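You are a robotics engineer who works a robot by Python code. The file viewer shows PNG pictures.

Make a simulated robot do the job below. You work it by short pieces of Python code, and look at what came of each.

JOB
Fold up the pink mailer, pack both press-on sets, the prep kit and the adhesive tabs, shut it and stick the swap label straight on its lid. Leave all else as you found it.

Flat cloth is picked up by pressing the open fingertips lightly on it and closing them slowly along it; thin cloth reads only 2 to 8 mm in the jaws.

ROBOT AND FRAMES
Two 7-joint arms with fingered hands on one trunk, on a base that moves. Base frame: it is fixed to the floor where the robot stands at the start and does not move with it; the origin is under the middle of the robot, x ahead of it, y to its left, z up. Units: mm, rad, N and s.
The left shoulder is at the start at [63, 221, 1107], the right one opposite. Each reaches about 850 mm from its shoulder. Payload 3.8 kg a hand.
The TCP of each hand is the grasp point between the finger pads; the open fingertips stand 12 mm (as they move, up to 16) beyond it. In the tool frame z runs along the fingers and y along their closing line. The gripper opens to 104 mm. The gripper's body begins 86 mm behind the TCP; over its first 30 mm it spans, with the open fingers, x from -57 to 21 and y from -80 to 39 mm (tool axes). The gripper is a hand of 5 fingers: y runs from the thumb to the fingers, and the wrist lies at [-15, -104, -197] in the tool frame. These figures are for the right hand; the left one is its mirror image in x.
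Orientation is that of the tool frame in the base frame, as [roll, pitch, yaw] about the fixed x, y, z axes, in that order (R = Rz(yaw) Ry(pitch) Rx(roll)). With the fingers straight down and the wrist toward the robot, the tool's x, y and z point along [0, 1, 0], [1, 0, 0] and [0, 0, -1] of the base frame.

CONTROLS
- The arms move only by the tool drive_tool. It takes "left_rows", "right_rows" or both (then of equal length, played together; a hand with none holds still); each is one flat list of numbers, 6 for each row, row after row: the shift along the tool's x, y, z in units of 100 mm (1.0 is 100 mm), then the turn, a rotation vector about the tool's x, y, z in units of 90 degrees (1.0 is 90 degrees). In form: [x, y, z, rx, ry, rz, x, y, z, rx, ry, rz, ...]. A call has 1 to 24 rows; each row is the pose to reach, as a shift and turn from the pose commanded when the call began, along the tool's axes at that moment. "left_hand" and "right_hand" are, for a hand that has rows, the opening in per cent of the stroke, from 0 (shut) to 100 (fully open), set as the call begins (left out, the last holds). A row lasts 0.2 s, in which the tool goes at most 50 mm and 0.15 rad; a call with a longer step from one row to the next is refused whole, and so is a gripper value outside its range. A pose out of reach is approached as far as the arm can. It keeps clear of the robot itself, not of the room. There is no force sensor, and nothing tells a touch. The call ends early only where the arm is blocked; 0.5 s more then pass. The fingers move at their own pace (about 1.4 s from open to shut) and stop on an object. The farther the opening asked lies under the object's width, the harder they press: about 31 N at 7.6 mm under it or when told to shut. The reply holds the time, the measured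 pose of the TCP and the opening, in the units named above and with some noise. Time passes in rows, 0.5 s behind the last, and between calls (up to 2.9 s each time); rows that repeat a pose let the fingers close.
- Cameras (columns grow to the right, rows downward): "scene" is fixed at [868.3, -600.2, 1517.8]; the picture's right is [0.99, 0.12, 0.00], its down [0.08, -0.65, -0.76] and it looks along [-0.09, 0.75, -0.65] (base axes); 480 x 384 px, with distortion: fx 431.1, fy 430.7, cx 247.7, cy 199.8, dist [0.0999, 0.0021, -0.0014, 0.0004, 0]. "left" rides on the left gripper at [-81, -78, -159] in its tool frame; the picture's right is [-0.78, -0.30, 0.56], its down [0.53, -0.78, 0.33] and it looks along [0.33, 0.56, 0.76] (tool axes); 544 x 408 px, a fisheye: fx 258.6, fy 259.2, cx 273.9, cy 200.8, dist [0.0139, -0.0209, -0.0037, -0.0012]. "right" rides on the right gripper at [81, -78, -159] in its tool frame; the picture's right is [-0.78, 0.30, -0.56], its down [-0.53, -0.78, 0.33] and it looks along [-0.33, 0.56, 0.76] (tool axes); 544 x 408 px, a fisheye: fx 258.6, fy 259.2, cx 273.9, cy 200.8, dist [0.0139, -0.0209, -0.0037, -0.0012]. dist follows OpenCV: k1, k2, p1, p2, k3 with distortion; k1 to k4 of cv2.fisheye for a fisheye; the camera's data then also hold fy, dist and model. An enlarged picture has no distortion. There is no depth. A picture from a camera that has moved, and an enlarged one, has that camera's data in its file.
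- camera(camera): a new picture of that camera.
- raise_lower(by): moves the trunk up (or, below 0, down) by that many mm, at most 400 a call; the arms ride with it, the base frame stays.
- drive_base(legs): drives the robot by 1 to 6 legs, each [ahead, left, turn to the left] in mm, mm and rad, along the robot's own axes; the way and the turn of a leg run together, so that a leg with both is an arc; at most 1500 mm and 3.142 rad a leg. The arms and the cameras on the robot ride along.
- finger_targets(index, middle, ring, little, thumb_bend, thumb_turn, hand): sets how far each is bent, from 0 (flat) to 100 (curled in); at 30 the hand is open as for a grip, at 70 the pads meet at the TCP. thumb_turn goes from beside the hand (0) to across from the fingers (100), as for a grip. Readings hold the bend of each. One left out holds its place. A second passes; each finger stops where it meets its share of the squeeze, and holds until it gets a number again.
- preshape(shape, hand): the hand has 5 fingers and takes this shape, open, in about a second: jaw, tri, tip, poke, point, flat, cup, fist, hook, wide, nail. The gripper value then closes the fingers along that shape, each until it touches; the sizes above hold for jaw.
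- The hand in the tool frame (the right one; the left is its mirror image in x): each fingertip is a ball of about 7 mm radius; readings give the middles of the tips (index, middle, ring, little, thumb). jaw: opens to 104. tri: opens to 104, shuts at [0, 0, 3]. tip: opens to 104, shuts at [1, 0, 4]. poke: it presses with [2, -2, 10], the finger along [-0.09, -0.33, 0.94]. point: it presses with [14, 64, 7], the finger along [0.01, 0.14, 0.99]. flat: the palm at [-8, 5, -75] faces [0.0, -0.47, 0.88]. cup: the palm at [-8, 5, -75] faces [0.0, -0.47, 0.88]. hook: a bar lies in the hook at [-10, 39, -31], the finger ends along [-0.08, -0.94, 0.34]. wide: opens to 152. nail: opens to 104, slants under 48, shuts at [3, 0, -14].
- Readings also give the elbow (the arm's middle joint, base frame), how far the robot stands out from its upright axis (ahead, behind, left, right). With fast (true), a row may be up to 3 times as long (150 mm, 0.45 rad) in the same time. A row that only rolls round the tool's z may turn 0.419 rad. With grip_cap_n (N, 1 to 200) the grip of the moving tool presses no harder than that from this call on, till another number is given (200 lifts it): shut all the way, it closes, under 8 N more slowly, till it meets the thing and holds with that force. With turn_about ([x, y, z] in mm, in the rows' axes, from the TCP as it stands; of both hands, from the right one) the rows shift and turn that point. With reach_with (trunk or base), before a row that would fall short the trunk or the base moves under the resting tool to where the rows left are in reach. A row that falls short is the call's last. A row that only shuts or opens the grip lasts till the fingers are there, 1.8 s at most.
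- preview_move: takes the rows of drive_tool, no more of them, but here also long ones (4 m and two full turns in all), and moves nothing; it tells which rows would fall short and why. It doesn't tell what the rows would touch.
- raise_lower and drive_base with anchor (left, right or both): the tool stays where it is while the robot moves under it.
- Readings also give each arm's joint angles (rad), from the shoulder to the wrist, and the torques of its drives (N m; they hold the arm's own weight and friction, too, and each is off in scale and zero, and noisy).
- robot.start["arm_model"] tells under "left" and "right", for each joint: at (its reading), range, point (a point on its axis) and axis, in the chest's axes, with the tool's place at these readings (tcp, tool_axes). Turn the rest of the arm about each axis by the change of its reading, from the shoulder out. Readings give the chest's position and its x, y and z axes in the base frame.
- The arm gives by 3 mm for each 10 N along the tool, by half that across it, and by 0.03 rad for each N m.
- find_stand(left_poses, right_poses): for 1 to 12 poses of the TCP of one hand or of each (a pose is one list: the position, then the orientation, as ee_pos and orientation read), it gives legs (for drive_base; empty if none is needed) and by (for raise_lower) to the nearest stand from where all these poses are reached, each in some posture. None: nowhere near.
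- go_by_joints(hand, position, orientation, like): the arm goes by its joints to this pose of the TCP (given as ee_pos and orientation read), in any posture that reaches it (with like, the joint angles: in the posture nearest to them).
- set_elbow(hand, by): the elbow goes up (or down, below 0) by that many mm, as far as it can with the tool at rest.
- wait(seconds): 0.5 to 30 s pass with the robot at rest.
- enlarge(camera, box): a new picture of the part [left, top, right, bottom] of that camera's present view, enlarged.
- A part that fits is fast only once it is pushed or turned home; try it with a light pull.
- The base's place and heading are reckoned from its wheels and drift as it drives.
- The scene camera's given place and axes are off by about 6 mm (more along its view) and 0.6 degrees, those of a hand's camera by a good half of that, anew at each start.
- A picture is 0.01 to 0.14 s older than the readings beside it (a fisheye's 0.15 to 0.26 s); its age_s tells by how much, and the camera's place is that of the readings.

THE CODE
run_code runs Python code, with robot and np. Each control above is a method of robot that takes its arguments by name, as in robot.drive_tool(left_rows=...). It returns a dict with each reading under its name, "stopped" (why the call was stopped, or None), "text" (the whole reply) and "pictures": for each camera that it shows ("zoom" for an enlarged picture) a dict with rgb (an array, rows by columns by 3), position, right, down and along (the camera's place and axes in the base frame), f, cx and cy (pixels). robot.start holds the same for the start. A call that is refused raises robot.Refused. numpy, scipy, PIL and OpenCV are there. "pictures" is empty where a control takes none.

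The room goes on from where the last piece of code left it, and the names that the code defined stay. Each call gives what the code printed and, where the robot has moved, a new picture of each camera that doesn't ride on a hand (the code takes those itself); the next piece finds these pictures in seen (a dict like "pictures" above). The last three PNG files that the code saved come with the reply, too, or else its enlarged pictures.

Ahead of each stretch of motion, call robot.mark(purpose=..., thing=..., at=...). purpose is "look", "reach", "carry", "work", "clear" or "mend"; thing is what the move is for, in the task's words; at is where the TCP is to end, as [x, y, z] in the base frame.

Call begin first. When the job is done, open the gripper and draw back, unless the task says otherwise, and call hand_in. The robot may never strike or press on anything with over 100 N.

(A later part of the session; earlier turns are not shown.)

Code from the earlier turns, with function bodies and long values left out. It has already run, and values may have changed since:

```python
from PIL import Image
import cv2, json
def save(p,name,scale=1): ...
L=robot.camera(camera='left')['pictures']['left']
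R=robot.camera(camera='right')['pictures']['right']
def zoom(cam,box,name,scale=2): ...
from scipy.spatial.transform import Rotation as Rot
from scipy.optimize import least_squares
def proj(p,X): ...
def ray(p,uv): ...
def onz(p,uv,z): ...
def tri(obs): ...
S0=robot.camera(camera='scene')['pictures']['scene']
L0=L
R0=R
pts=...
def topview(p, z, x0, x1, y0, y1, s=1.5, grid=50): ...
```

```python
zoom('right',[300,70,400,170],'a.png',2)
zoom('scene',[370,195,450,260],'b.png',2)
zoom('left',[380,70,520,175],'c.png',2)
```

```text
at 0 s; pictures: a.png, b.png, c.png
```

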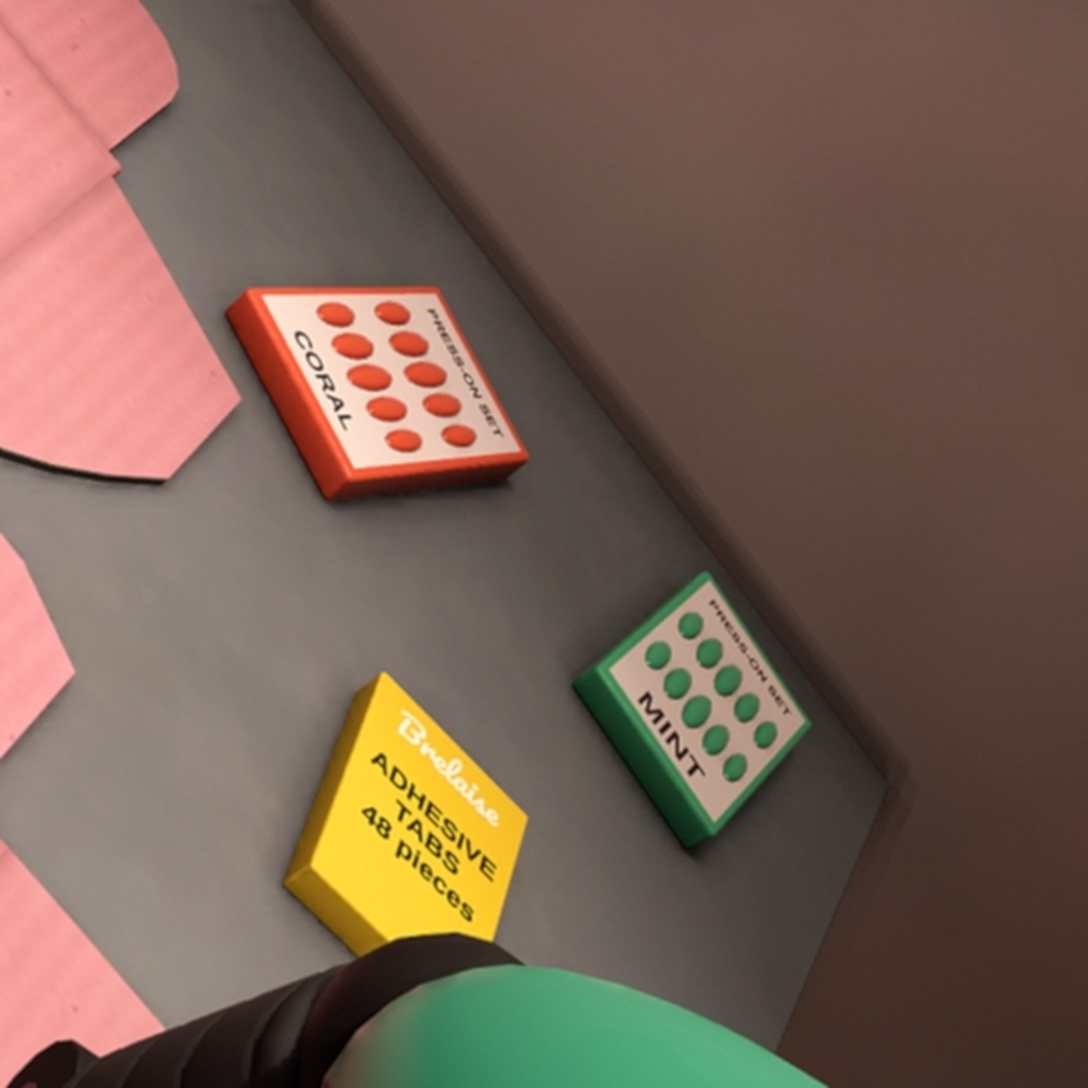

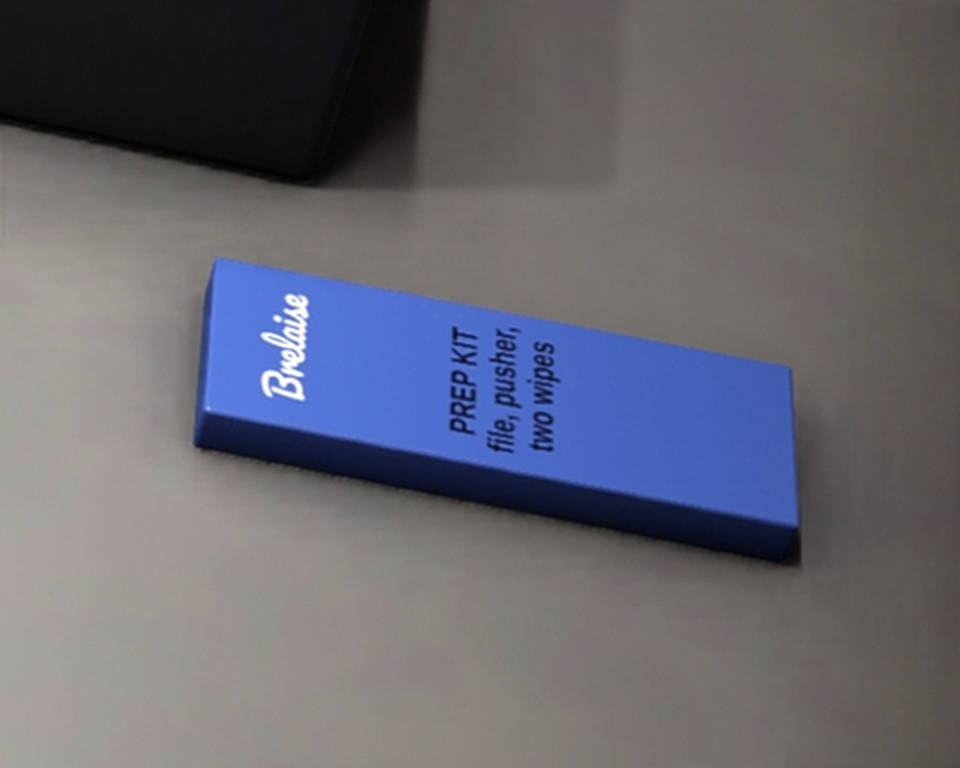

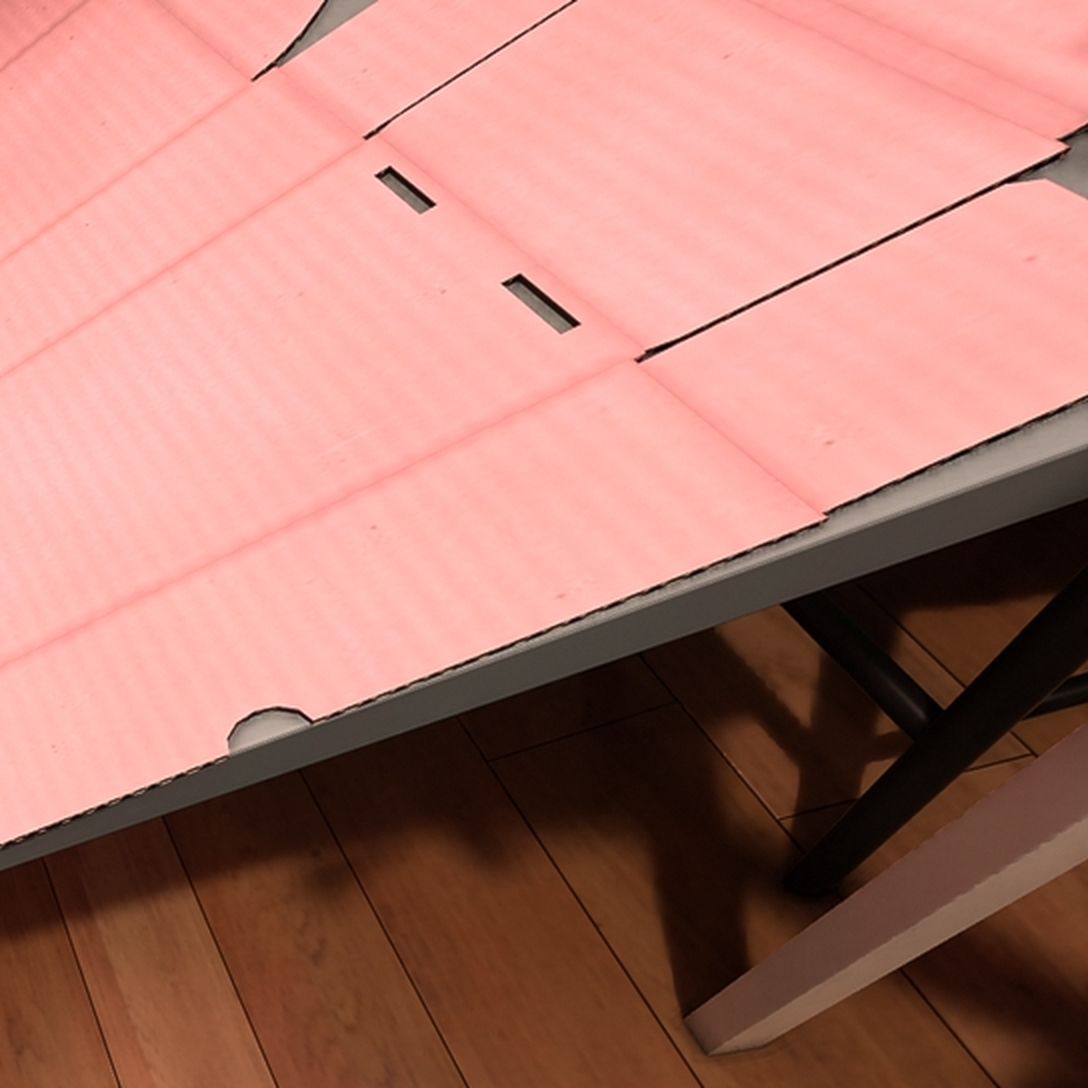

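```python
zoom('right',[190,120,320,230],'a.png',2.4)
zoom('scene',[115,285,235,384],'b.png',2.6)
zoom('left',[235,60,365,190],'c.png',2.4)
```

```text
at 0 s; pictures: a.png, b.png, c.png
```

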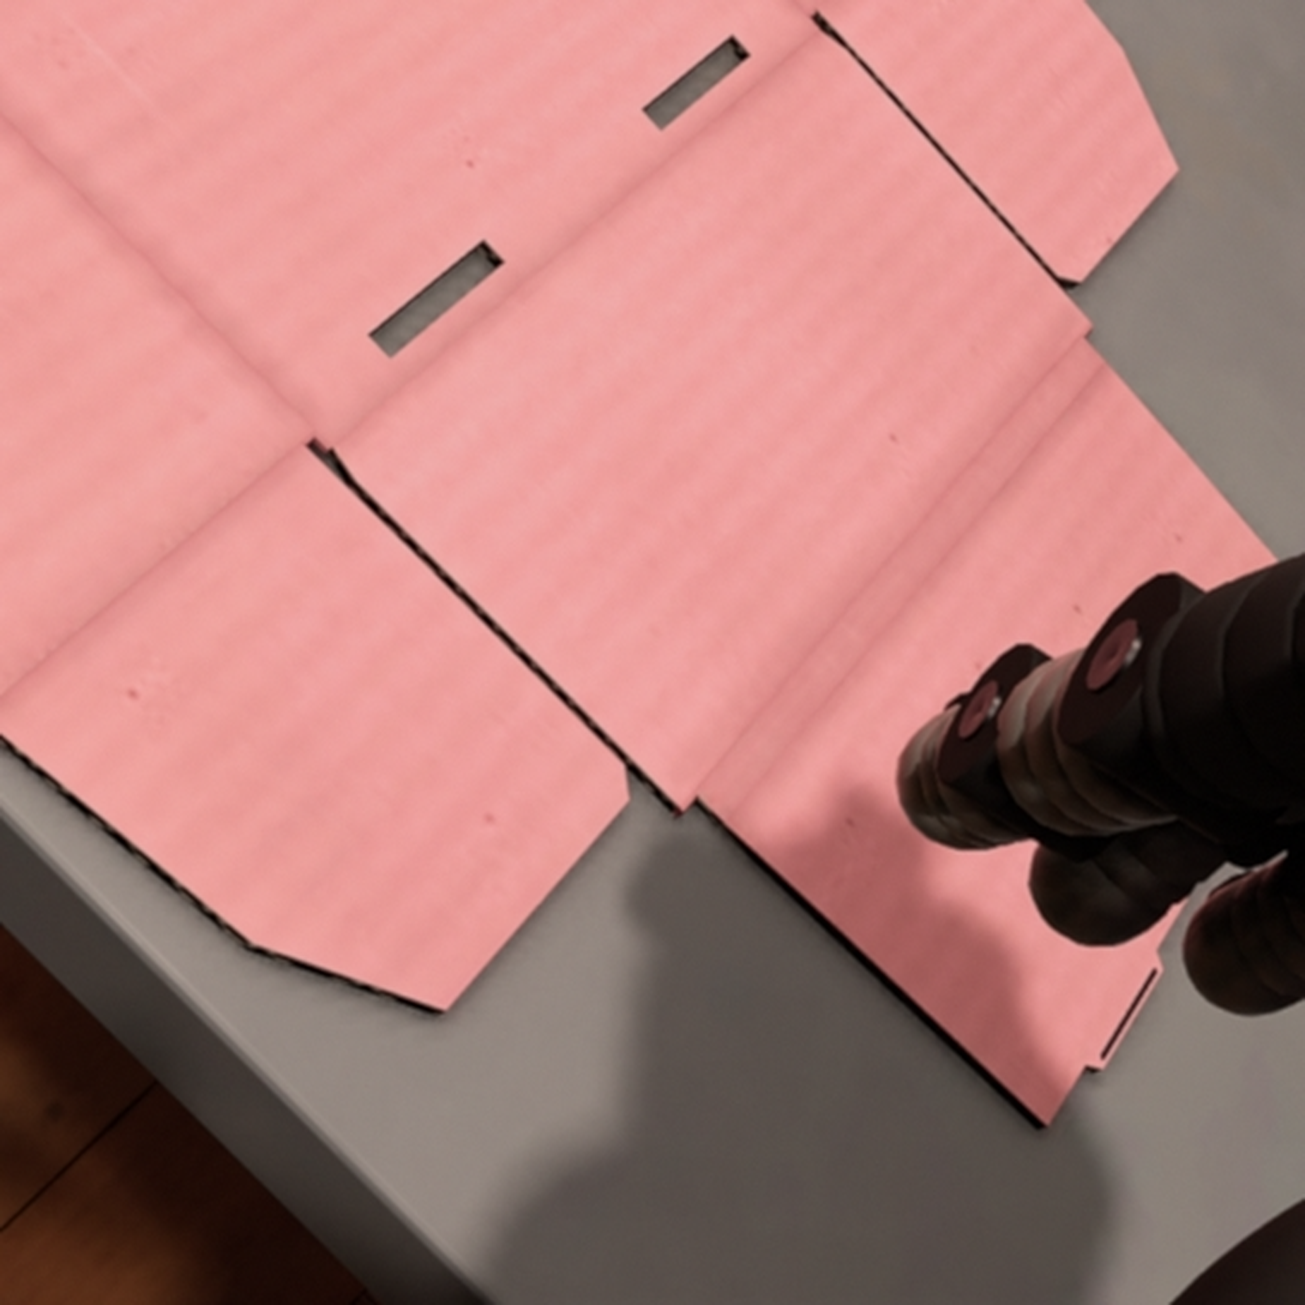

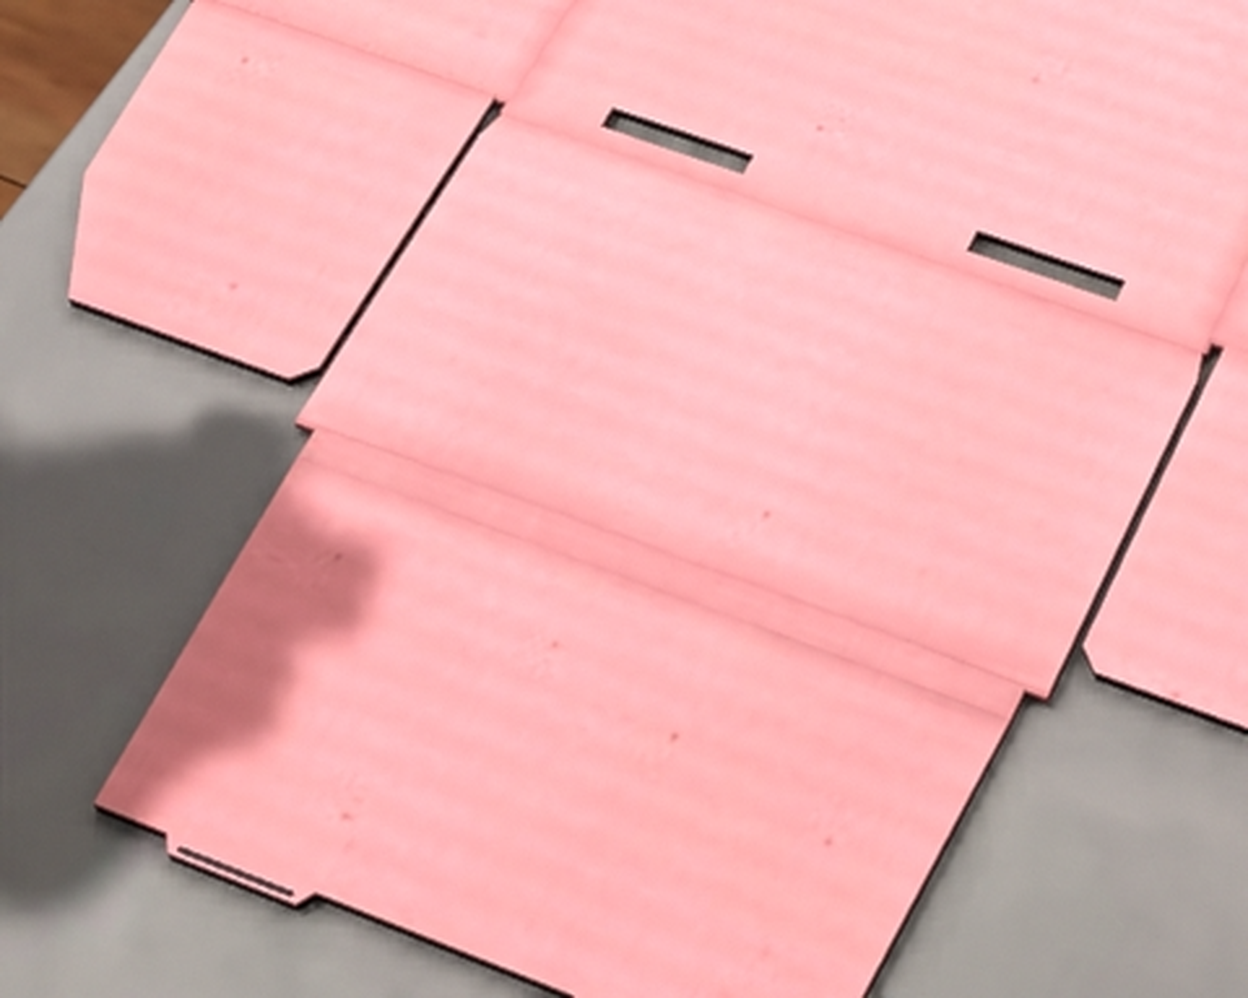

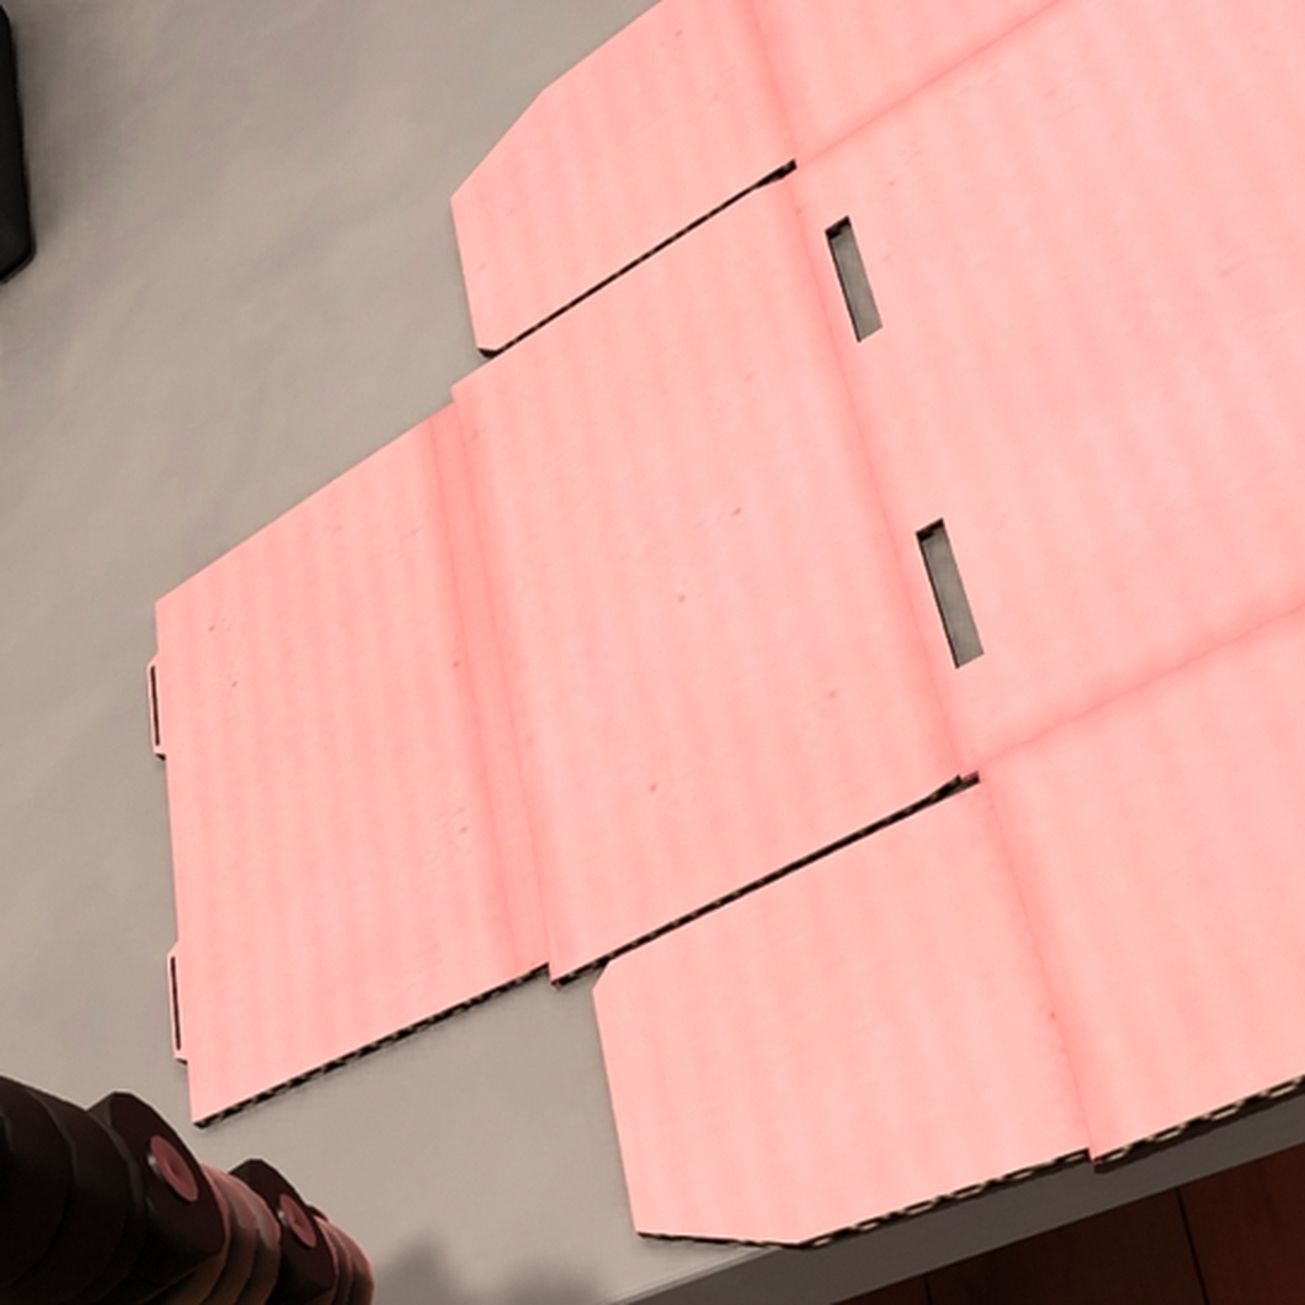

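```python
def Z(cam,box): return robot.enlarge(camera=cam,box=box)['pictures']['zoom']
zA=Z('right',[190,120,320,230]); zB=Z('scene',[115,285,235,384]); zC=Z('left',[235,60,365,190]); zD=Z('left',[380,70,520,175])
zE=zoom('scene',[180,172,310,262],'a.png',2.6)
zF=zoom('scene',[255,230,410,384],'b.png',2.8)
zG=zoom('right',[70,0,200,100],'c.png',2.4)
for z in (zA,zE,zG): print({k:v for k,v in z.items() if k!='rgb'})
```

```text
{'position': array([ 408.4,  -82.9, 1091.7]), 'right': array([ 0.2963, -0.7763,  0.5565]), 'down': array([-0.7768, -0.5348, -0.3325]), 'along': array([ 0.5557, -0.3337, -0.7615]), 'f': 1020.5, 'cx': 354.1, 'cy': 382.6, 'age_s': 0.192}
{'position': array([ 868.3, -600.2, 1517.8]), 'right': array([0.9922, 0.1249, 0.    ]), 'down': array([ 0.0815, -0.6475, -0.7577]), 'along': array([-0.0946,  0.7518, -0.6526]), 'f': 1596.1, 'cx': 249.9, 'cy': 128.2, 'age_s': 0.054}
{'position': array([ 408.4,  -82.9, 1091.7]), 'right': array([ 0.2963, -0.7763,  0.5565]), 'down': array([-0.7768, -0.5348, -0.3325]), 'along': array([ 0.5557, -0.3337, -0.7615]), 'f': 296.4, 'cx': 635.5, 'cy': 635.5, 'age_s': 0.192}
at 0 s; pictures: a.png, b.png, c.png
```

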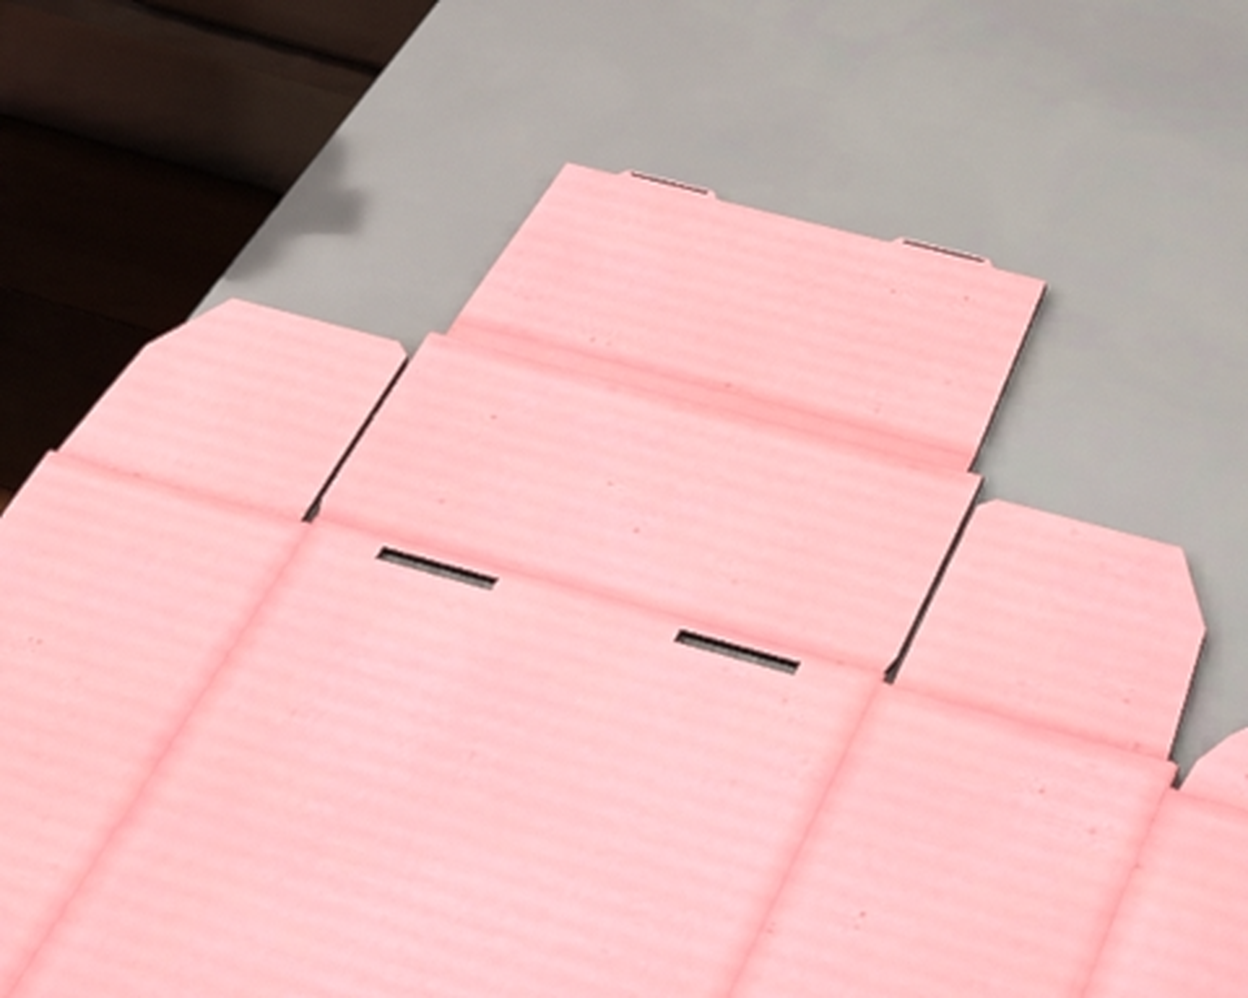

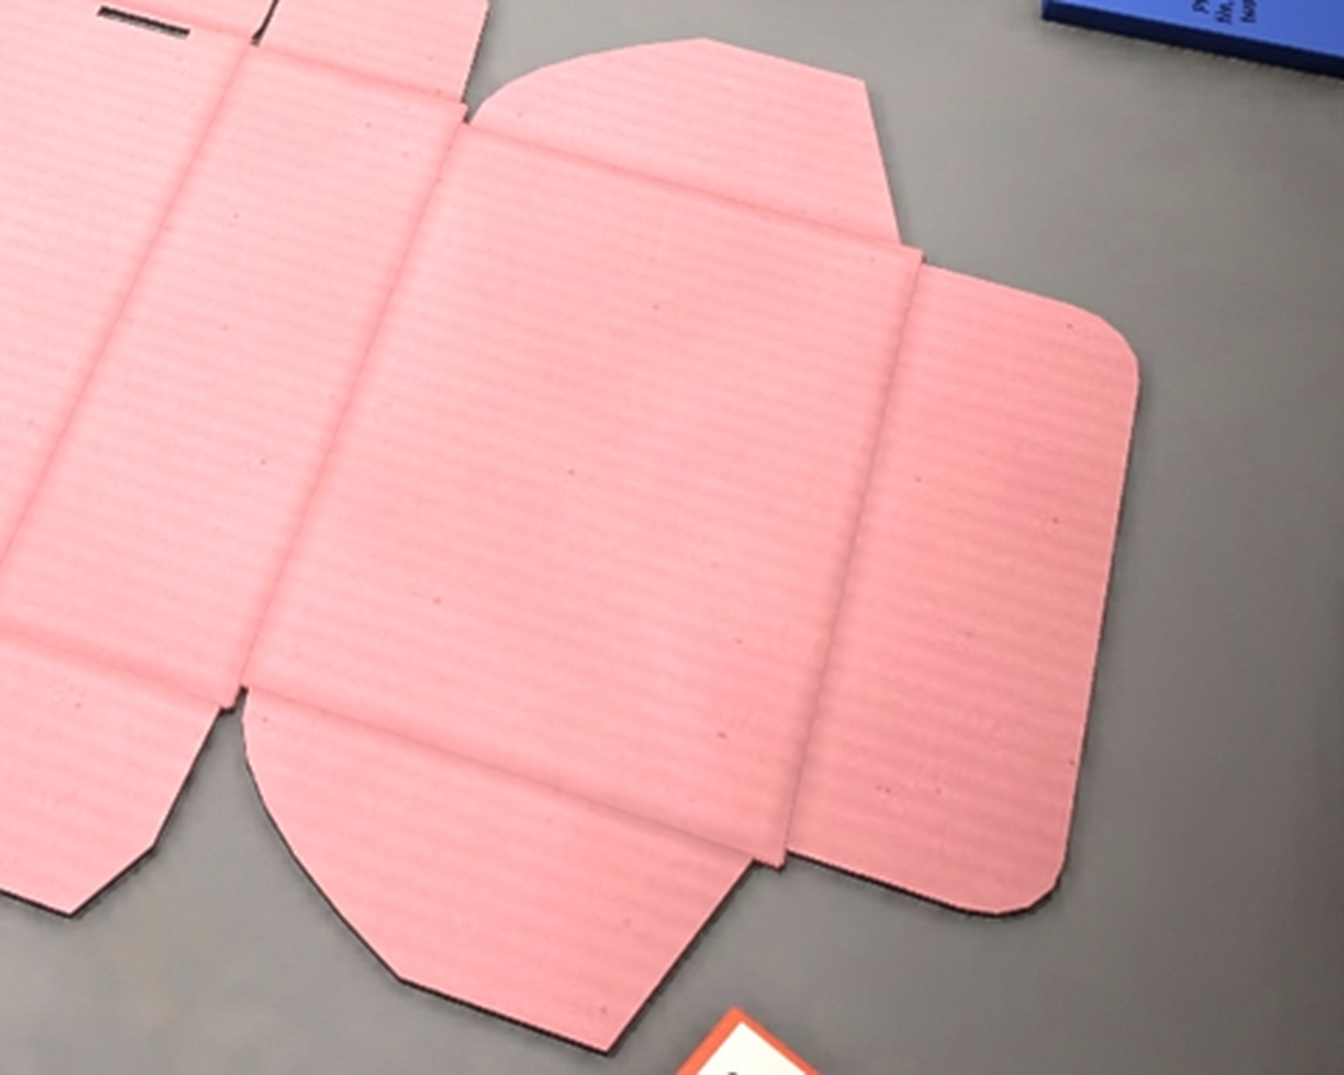

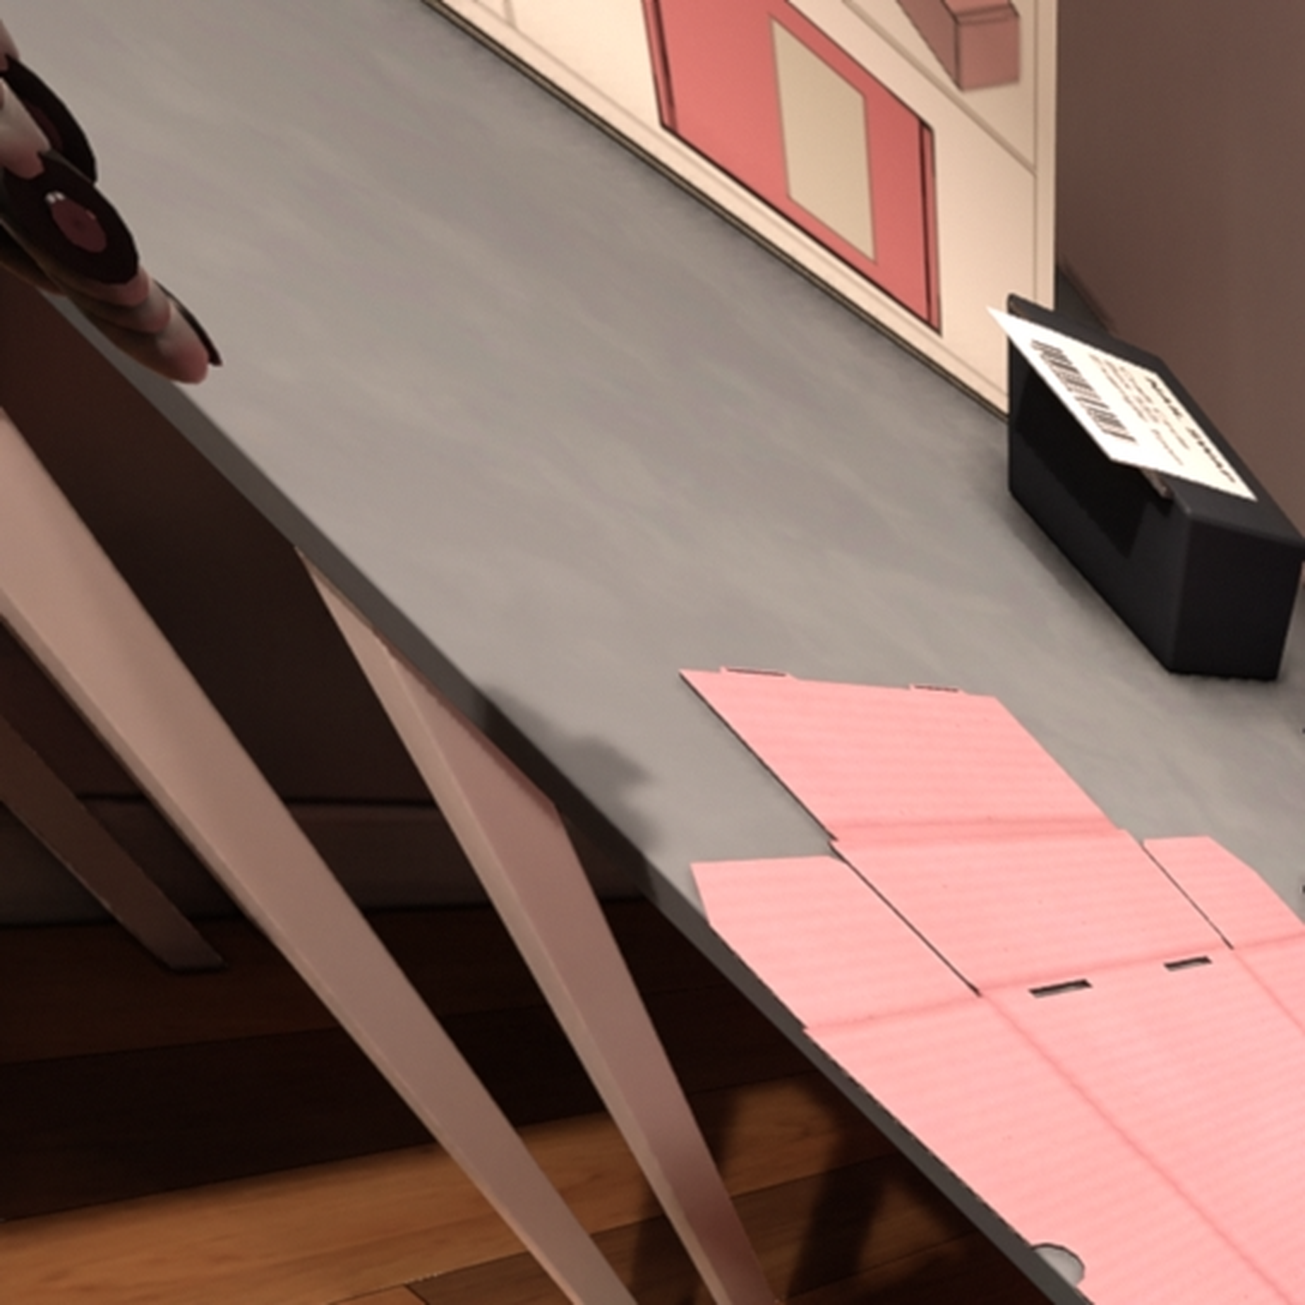

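```python
def px(p,s): return ((p[0]+.5)/s-.5,(p[1]+.5)/s-.5)
O=[]
def add(z,cam,s,d):
    for k,v in d.items(): O.append((k,cam,z,px(v,s)))
add(zA,'right',1305/544,dict(sRF_fi=(369,334),sRF_bi=(486,240),sRF_bo=(504,262),sRF_fo=(391,358),sRB_fi=(642,110),sRB_bi=(734,35),sRB_bo=(750,55),sRB_fo=(661,130),eRF_a=(445,1009),eRF_b=(250,943),eRF_c=(630,800),iR_f=(1047,1123),oR_f=(680,810),oR_b=(1092,328),eRB_a=(1179,169),eRB_b=(1122,47),eRB_c=(1078,281)))
add(zB,'scene',2.6,dict(sRF_fi=(611,108),sRF_bi=(754,155),sRF_bo=(745,174),sRF_fo=(601,126),sRB_fi=(977,232),sRB_bi=(1125,281),sRB_bo=(1118,301),sRB_fo=(967,250),eRF_a=(69,298),eRF_b=(85,173),eRF_c=(291,378),iR_f=(95,803),oR_f=(296,423),oR_b=(1050,697),eRB_c=(1098,673)))
add(zC,'left',1305/544,dict(sLB_bo=(824,232),sLB_bi=(849,215),sLB_fi=(883,327),sLB_fo=(858,343),sLF_bo=(916,533),sLF_bi=(943,517),sLF_fi=(984,654),sLF_fo=(956,669),eLB_a=(450,201),eLB_b=(545,89),eLB_c=(477,345),oL_b=(452,387),oL_f=(553,982),iL_b=(155,602),iL_f=(194,1121),eLF_c=(592,990),eLF_a=(637,1229),eLF_b=(800,1241),fw_L=(1095,1159)))
add(zD,'left',2,dict(sRF_bo=(521,274),sRF_fo=(581,323),sRF_fi=(561,333),sRF_bi=(501,283),sRB_bo=(390,166),sRB_fo=(436,205),sRB_fi=(420,213),sRB_bi=(374,175),oR_f=(1069,148),fw_R=(826,516)))
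add(zE,'scene',2.6,dict(iL_f=(567,162),iL_b=(1047,282),oL_f=(430,332),oL_b=(980,476),eLF_a=(232,298),eLF_b=(147,344),eLF_c=(397,341),fw_L=(48,450),sLF_fo=(383,546),sLF_bo=(499,578),sLF_bi=(493,590),sLF_fi=(375,558),sLB_fo=(680,629),sLB_bo=(801,662),sLB_bi=(795,675),sLB_fi=(674,642),eLB_c=(998,499),eLB_a=(1183,548),eLB_b=(1204,626),bw_L=(1177,764)))
add(zG,'right',1305/544,dict(iL_f=(680,670),iL_b=(996,696),oL_f=(831,846),oL_b=(1126,829),eLF_a=(691,863),fw_L=(805,1029),sLF_fo=(1029,990),sLF_bo=(1085,979),sLF_bi=(1092,987),sLF_fi=(1036,997),sLB_fo=(1163,964),sLB_bo=(1205,956),sLB_bi=(1212,963),sLB_fi=(1170,971),eLB_a=(1209,836)))
add(zF,'scene',2.8,dict(bw_L=(466,105),lid_L0=(470,124),dL_a=(704,38),dL_b=(864,81),dL_c=(899,244),lid_L1=(922,250),tk_L0=(922,263),tk_L1=(1075,305),tk_L2=(1138,362),tk_R2=(1062,868),tk_R1=(985,911),tk_R0=(787,849),lid_R1=(780,865),dR_c=(752,857),dR_b=(607,1049),dR_a=(401,977),lid_R0=(246,686),bw_R=(233,707),eRB_b=(153,846),eRB_a=(69,913),dR_m=(295,855),dR_n=(247,757)))
names=sorted(set(o[0] for o in O)); cams=['scene','left','right']
def corr(p,c):
    # c: position offset (camera axes), rotation vector (camera axes, rad)
    Rm=np.stack([p['right'],p['down'],p['along']],1); U,_,Vt=np.linalg.svd(Rm); Rm=U@Vt
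    R2=Rm@Rot.from_rotvec(c[3:]).as_matrix(); q=dict(p)
    q['position']=p['position']+Rm@c[:3]; q['right'],q['down'],q['along']=R2.T; return q
sig={'scene':np.array([6,6,9,.0105,.0105,.0105])/1.4,'left':np.array([3.5,3.5,4,.006,.006,.006])/1.4};sig['right']=sig['left']
def res(x):
    C={c:x[6*i:6*i+6] for i,c in enumerate(cams)};z=x[18];P=x[19:].reshape(-1,2);r=[]
    cache={}
    for k,cam,zz,uv in O:
        if id(zz) not in cache: cache[id(zz)]=corr(zz,C[cam])
        r+=list((proj(cache[id(zz)],[*P[names.index(k)],z])[0]-uv)/1.0)
    for c in cams: r+=list(C[c]/sig[c])
    return np.array(r)
P0=[next(onz(o[2],o[3],802)[:2] for o in O if o[0]==n) for n in names]
sol=least_squares(res,np.r_[np.zeros(18),802,np.ravel(P0)],x_scale=np.r_[np.tile([1,1,1,.002,.002,.002],3),np.ones(1+2*len(names))])
x=sol.x;CC={c:x[6*i:6*i+6] for i,c in enumerate(cams)}
print({c:np.round(np.r_[v[:3],np.degrees(v[3:])],2) for c,v in CC.items()},x[18],np.sqrt(np.mean(sol.fun[:-18]**2)))
cov=np.linalg.inv(sol.jac.T@sol.jac);print('sd z',np.sqrt(cov[18,18]),np.sqrt(np.diag(cov)[19:23]))
P=dict(zip(names,x[19:].reshape(-1,2)))
sl=[k for k in names if k[0]=='s']; c0=np.mean([P[k] for k in sl],0)
dv=np.mean([P[k] for k in sl if k[1]=='L'],0)-np.mean([P[k] for k in sl if k[1]=='R'],0); dv/=np.linalg.norm(dv); du=np.array([dv[1],-dv[0]])
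print(c0,np.degrees(np.arctan2(du[1],du[0])))
for k in names: print(k,np.round([(P[k]-c0)@du,(P[k]-c0)@dv],1))
```

```text
{'scene': array([-0.89,  0.3 , -0.84, -0.72, -0.13, -0.33]), 'left': array([ 0.41, -1.35,  2.57,  0.04, -0.13, -0.22]), 'right': array([-0.26,  0.61, -2.78, -0.22, -0.34,  0.22])} 800.8248370373514 0.35930637704494556
sd z 2.907454257669352 [3.53166323 2.39745377 3.15252828 2.3361377 ]
[734.90945525  -6.96201181] -13.57307669899153
bw_L [147.6 115. ]
bw_R [ 148.1 -115.6]
dL_a [211.3 171.3]
dL_b [263.2 171. ]
dL_c [285.2 107.3]
dR_a [ 210.9 -171.6]
dR_b [ 262.6 -171.2]
dR_c [ 285.  -108.7]
dR_m [ 176.5 -150. ]
dR_n [ 156.2 -128.2]
eLB_a [129.3 185.6]
eLB_b [142.  160.1]
eLB_c [ 82.  185.3]
eLF_a [-129.1  185.6]
eLF_b [-142.1  160.1]
eLF_c [-81.6 185.7]
eRB_a [ 129.1 -185.4]
eRB_b [ 142.3 -160.4]
eRB_c [  81.6 -185.2]
eRF_a [-129.5 -185.3]
eRF_b [-142.7 -160.1]
eRF_c [ -81.5 -185.4]
fw_L [-147.6  115.8]
fw_R [-147. -116.]
iL_b [ 68.8 270. ]
iL_f [-68.2 270. ]
iR_f [ -68.4 -269.7]
lid_L0 [150.6 107.5]
lid_L1 [292.1 107.4]
lid_R0 [ 149.3 -108.4]
lid_R1 [ 292.  -108.3]
oL_b [ 75.2 192.2]
oL_f [-75.8 192.2]
oR_b [  75.5 -192.8]
oR_f [ -76.  -192.5]
sLB_bi [ 54.7 109.8]
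sLB_bo [ 54.4 114.7]
sLB_fi [ 23.9 109.8]
sLB_fo [ 23.7 114.5]
sLF_bi [-23.6 109.9]
sLF_bo [-23.9 114.6]
sLF_fi [-54.6 110. ]
sLF_fo [-54.6 114.6]
sRB_bi [  54.6 -110. ]
sRB_bo [  54.7 -114.4]
sRB_fi [  23.8 -110. ]
sRB_fo [  23.8 -114.4]
sRF_bi [ -23.7 -110. ]
sRF_bo [ -23.9 -114.5]
sRF_fi [ -54.6 -110. ]
sRF_fo [ -54.6 -114.5]
tk_L0 [293.  102.4]
tk_L1 [338.2 102.6]
tk_L2 [358.1  87.7]
tk_R0 [ 292.8 -103.3]
tk_R1 [ 342.5 -102.1]
tk_R2 [358.9 -83.3]
at 0 s; pictures: none, as the robot has not moved
```

```python
zH1=zoom('scene',[85,65,195,165],'a.png',2.6)
zH2=zoom('scene',[0,195,110,300],'b.png',2.6)
zH3=zoom('right',[225,150,385,345],'c.png',2.2)
```

```text
at 0 s; pictures: a.png, b.png, c.png
```

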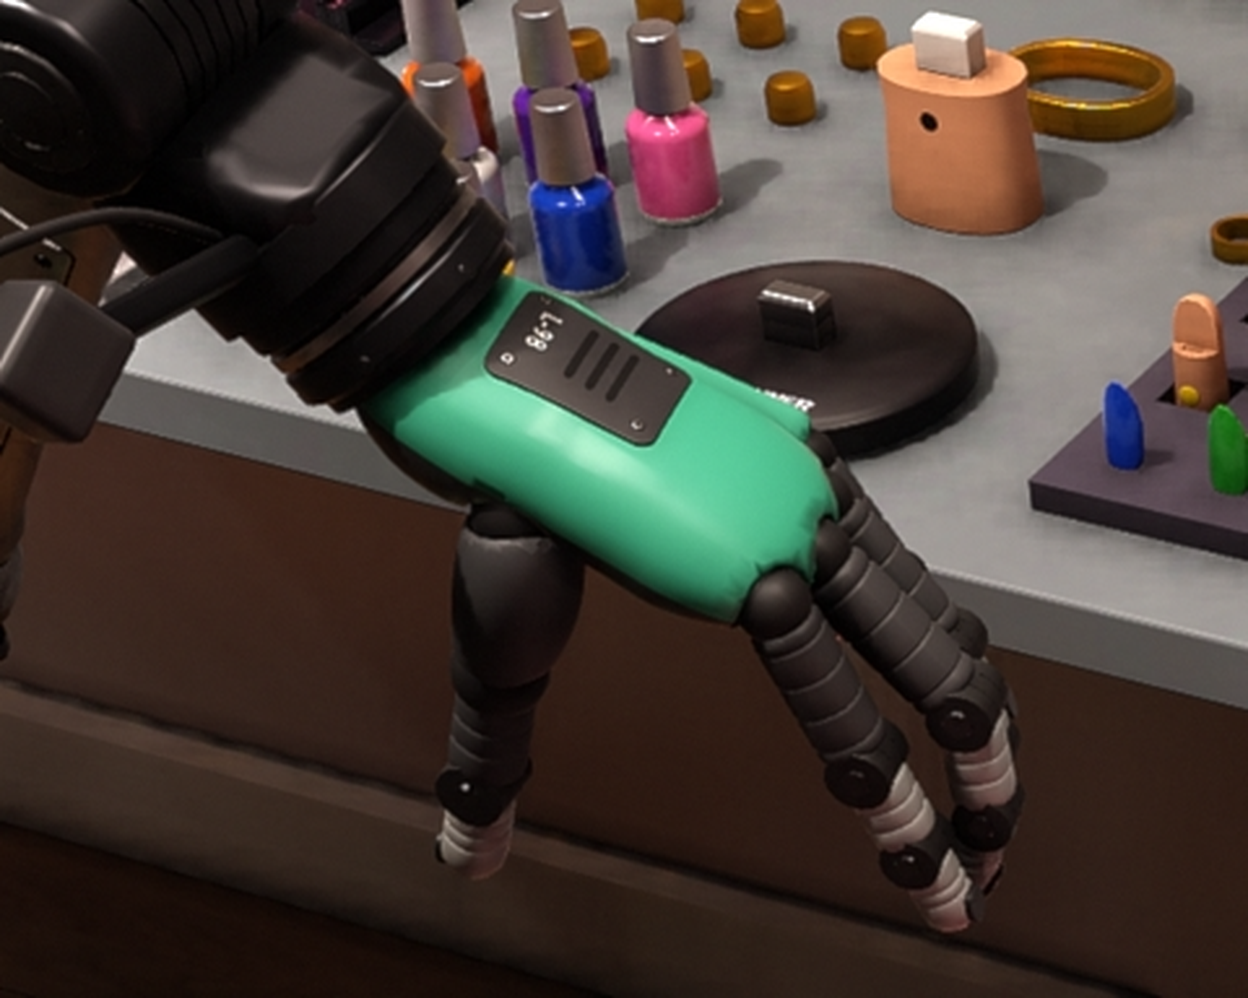

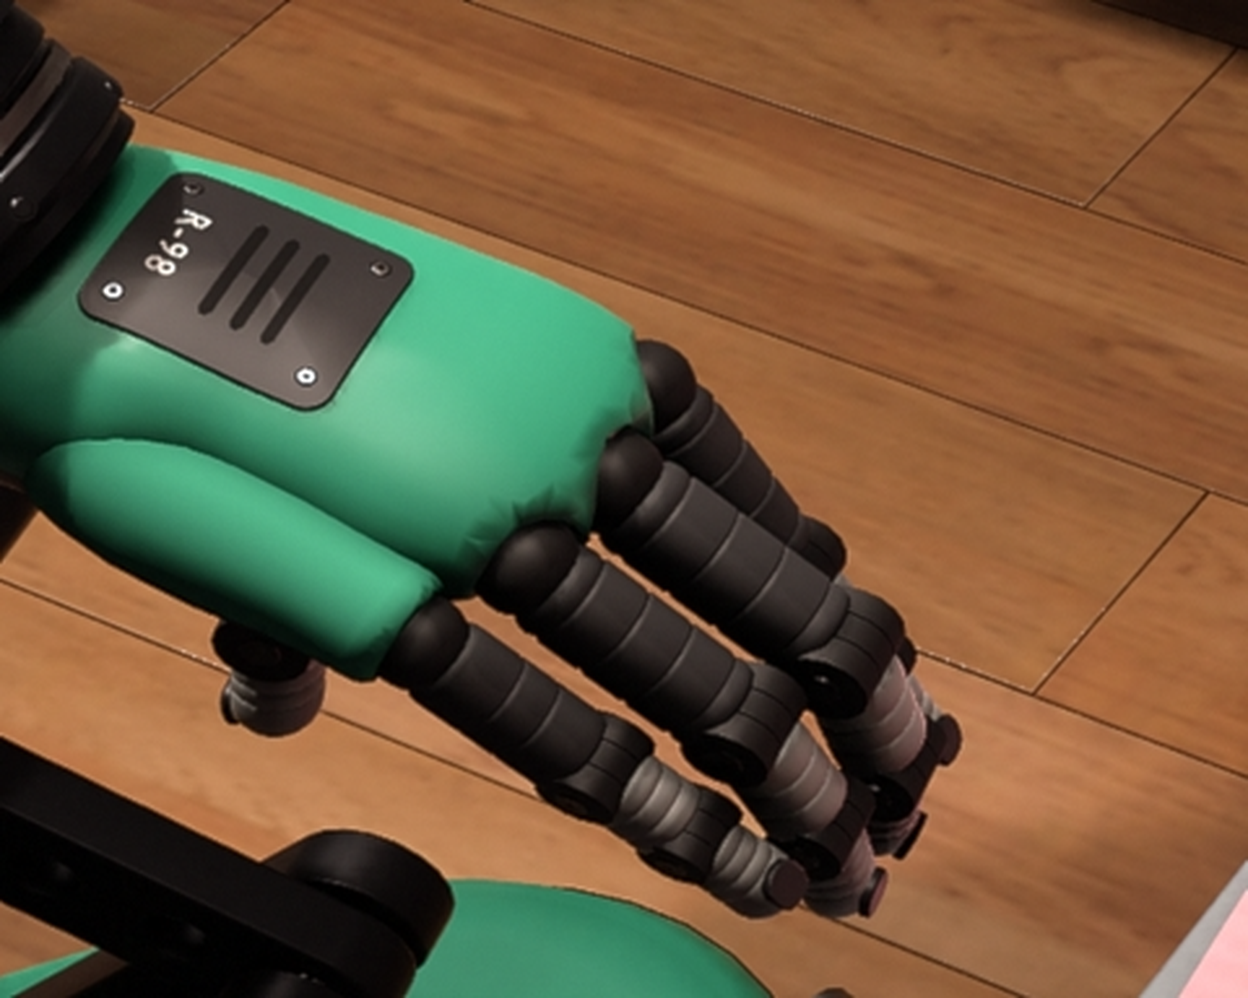

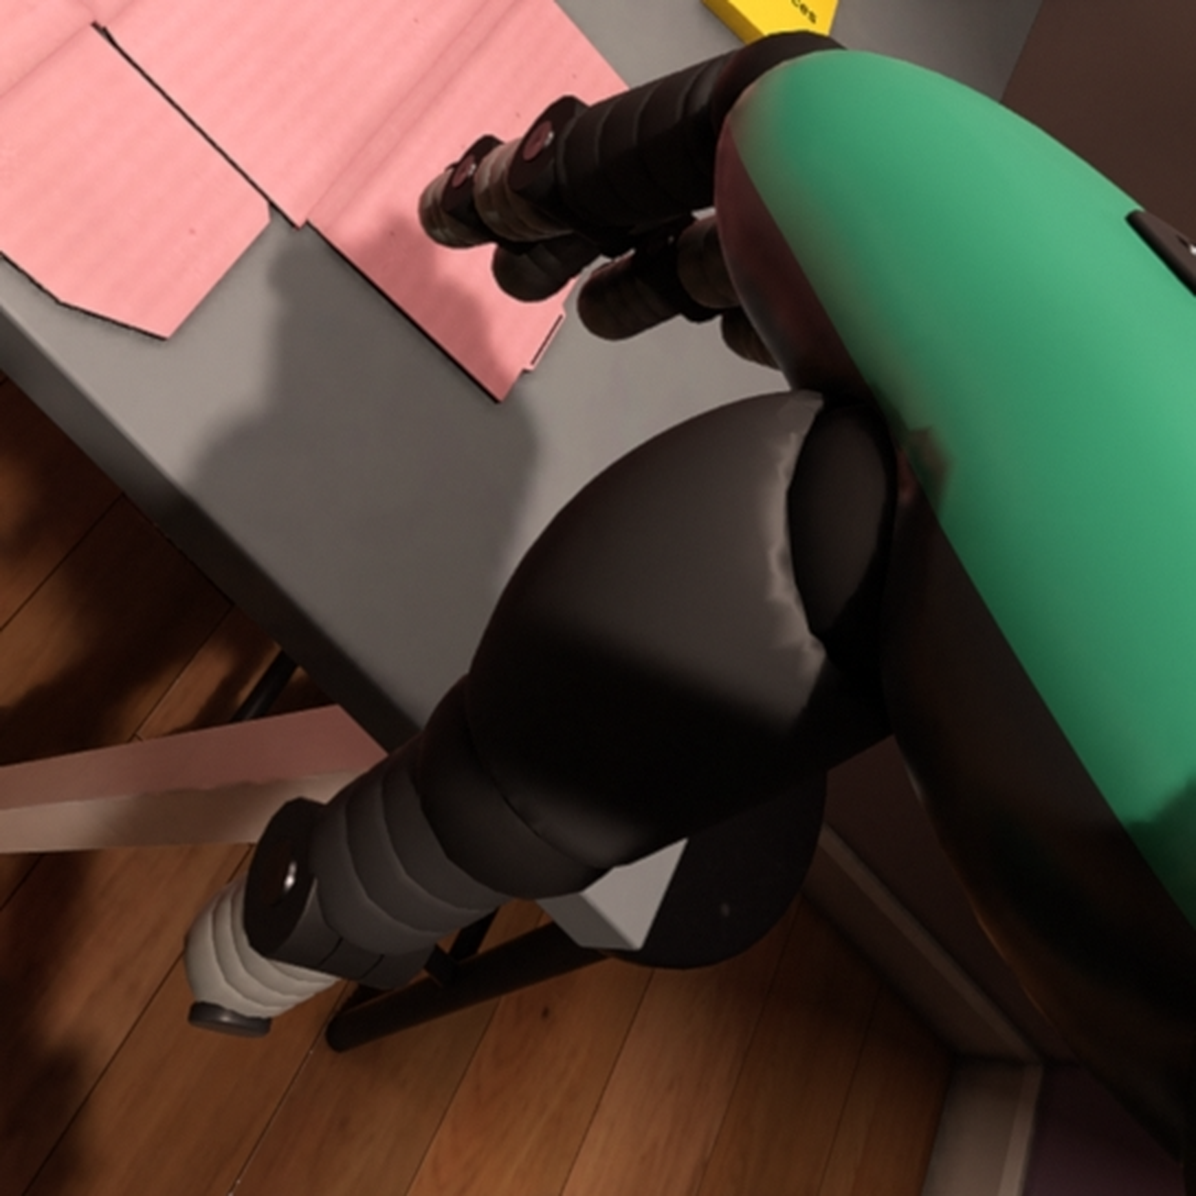

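```python
st=robot.start
def RT(r,h): return Rot.from_euler('xyz',r[h+'_orientation']).as_matrix(),np.array(r[h+'_ee_pos'])
def intool(p,r,h,mirror):
    Rm,t=RT(r,h);M=np.diag([-1,1,1]) if mirror else np.eye(3);q=dict(p)
    q['position']=M@Rm.T@(p['position']-t)
    for k in ('right','down','along'): q[k]=M@Rm.T@p[k]
    return q
a=intool(corr(zH1,CC['scene']),st,'left',True);b=intool(corr(zH2,CC['scene']),st,'right',False);c=intool(corr(zH3,CC['right']),st,'right',False)
A=lambda p:(a,px(p,2.6));B=lambda p:(b,px(p,2.6));C=lambda p:(c,px(p,1196/544))
for k,o in dict(iMCP=[A((778,602)),B((658,378))],mMCP=[A((830,552)),B((622,472))],iPIP=[A((856,776)),C((548,140))],iDIP=[A((906,862)),C((468,170))],itip=[A((946,905)),C((455,210))],tIP=[A((465,787)),C((290,878))],ttip=[A((475,845)),B((275,695)),C((240,960))],tMCP=[A((505,660)),C((520,790))],tCMC=[A((520,540)),C((800,520))]).items():
    X,e=tri(o);print(k,X.round(1),np.round(e,1))
def onx(o,x):
    d=ray(*o);return o[0]['position']+d*(x-o[0]['position'][0])/d[0]
print('rMCP',onx(B((530,568)),-29),'lMCP',onx(B((425,635)),-48))
print('lPIP',onx(B((572,803)),-54),'lDIP',onx(B((670,860)),-51),'rPIP',onx(B((722,753)),-37),'mPIP',onx(B((822,681)),-18))
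for nm,cam,X in (('L idx',corr(zH1,CC['scene']),RT(st,'left')[0]@np.array(st['left_fingertips'][0])+RT(st,'left')[1]),('L th',corr(zH1,CC['scene']),RT(st,'left')[0]@np.array(st['left_fingertips'][4])+RT(st,'left')[1]),('R th',corr(zH2,CC['scene']),RT(st,'right')[0]@np.array(st['right_fingertips'][4])+RT(st,'right')[1]),('R little',corr(zH2,CC['scene']),RT(st,'right')[0]@np.array(st['right_fingertips'][3])+RT(st,'right')[1]),('R ring',corr(zH2,CC['scene']),RT(st,'right')[0]@np.array(st['right_fingertips'][2])+RT(st,'right')[1])):
    print(nm,(proj(cam,X)+.5)*2.6-.5)
for i in (0,1,2,4): print(i,(proj(c,st['right_fingertips'][i])+.5)*1196/544-.5)
```

```text
iMCP [ 11.3  31.  -76.8] [1. 1.]
mMCP [-10.8  35.9 -77.3] [0.1 0.1]
iPIP [ 14.5  44.2 -35.7] [1.3 1.3]
iDIP [ 13.1  52.7 -11.5] [1.3 1.3]
itip [ 5.3 58.5  5.4] [1.7 1.7]
tIP [  8.3 -53.3 -19.6] [1.7 1.7]
ttip [ -1.9 -59.1   5.2] [1.5 0.6 1.4]
tMCP [  1.6 -41.6 -49.8] [0.1 0.1]
tCMC [ 12.4 -26.5 -90.4] [1. 1.]
rMCP [-29.          27.3117382  -72.58881075] lMCP [-48.          20.16731322 -76.91818436]
lPIP [-54.          38.0358882  -44.88185984] lDIP [-51.          48.60923533 -27.80870437] rPIP [-37.          54.62153656 -39.41700235] mPIP [-18.          63.2831612  -36.66004775]
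L idx [[946.47448658 891.44381251]]
L th [[474.43132112 834.19552862]]
R th [[270.45166815 678.53376471]]
R little [[756.08460707 863.97776565]]
R ring [[829.26124354 858.03051918]]
0 [[451.15613143 207.72333493]]
1 [[522.15662825 255.78726193]]
2 [[612.36268504 299.79766797]]
4 [[228.23530871 960.14895426]]
at 0 s; pictures: none, as the robot has not moved
```

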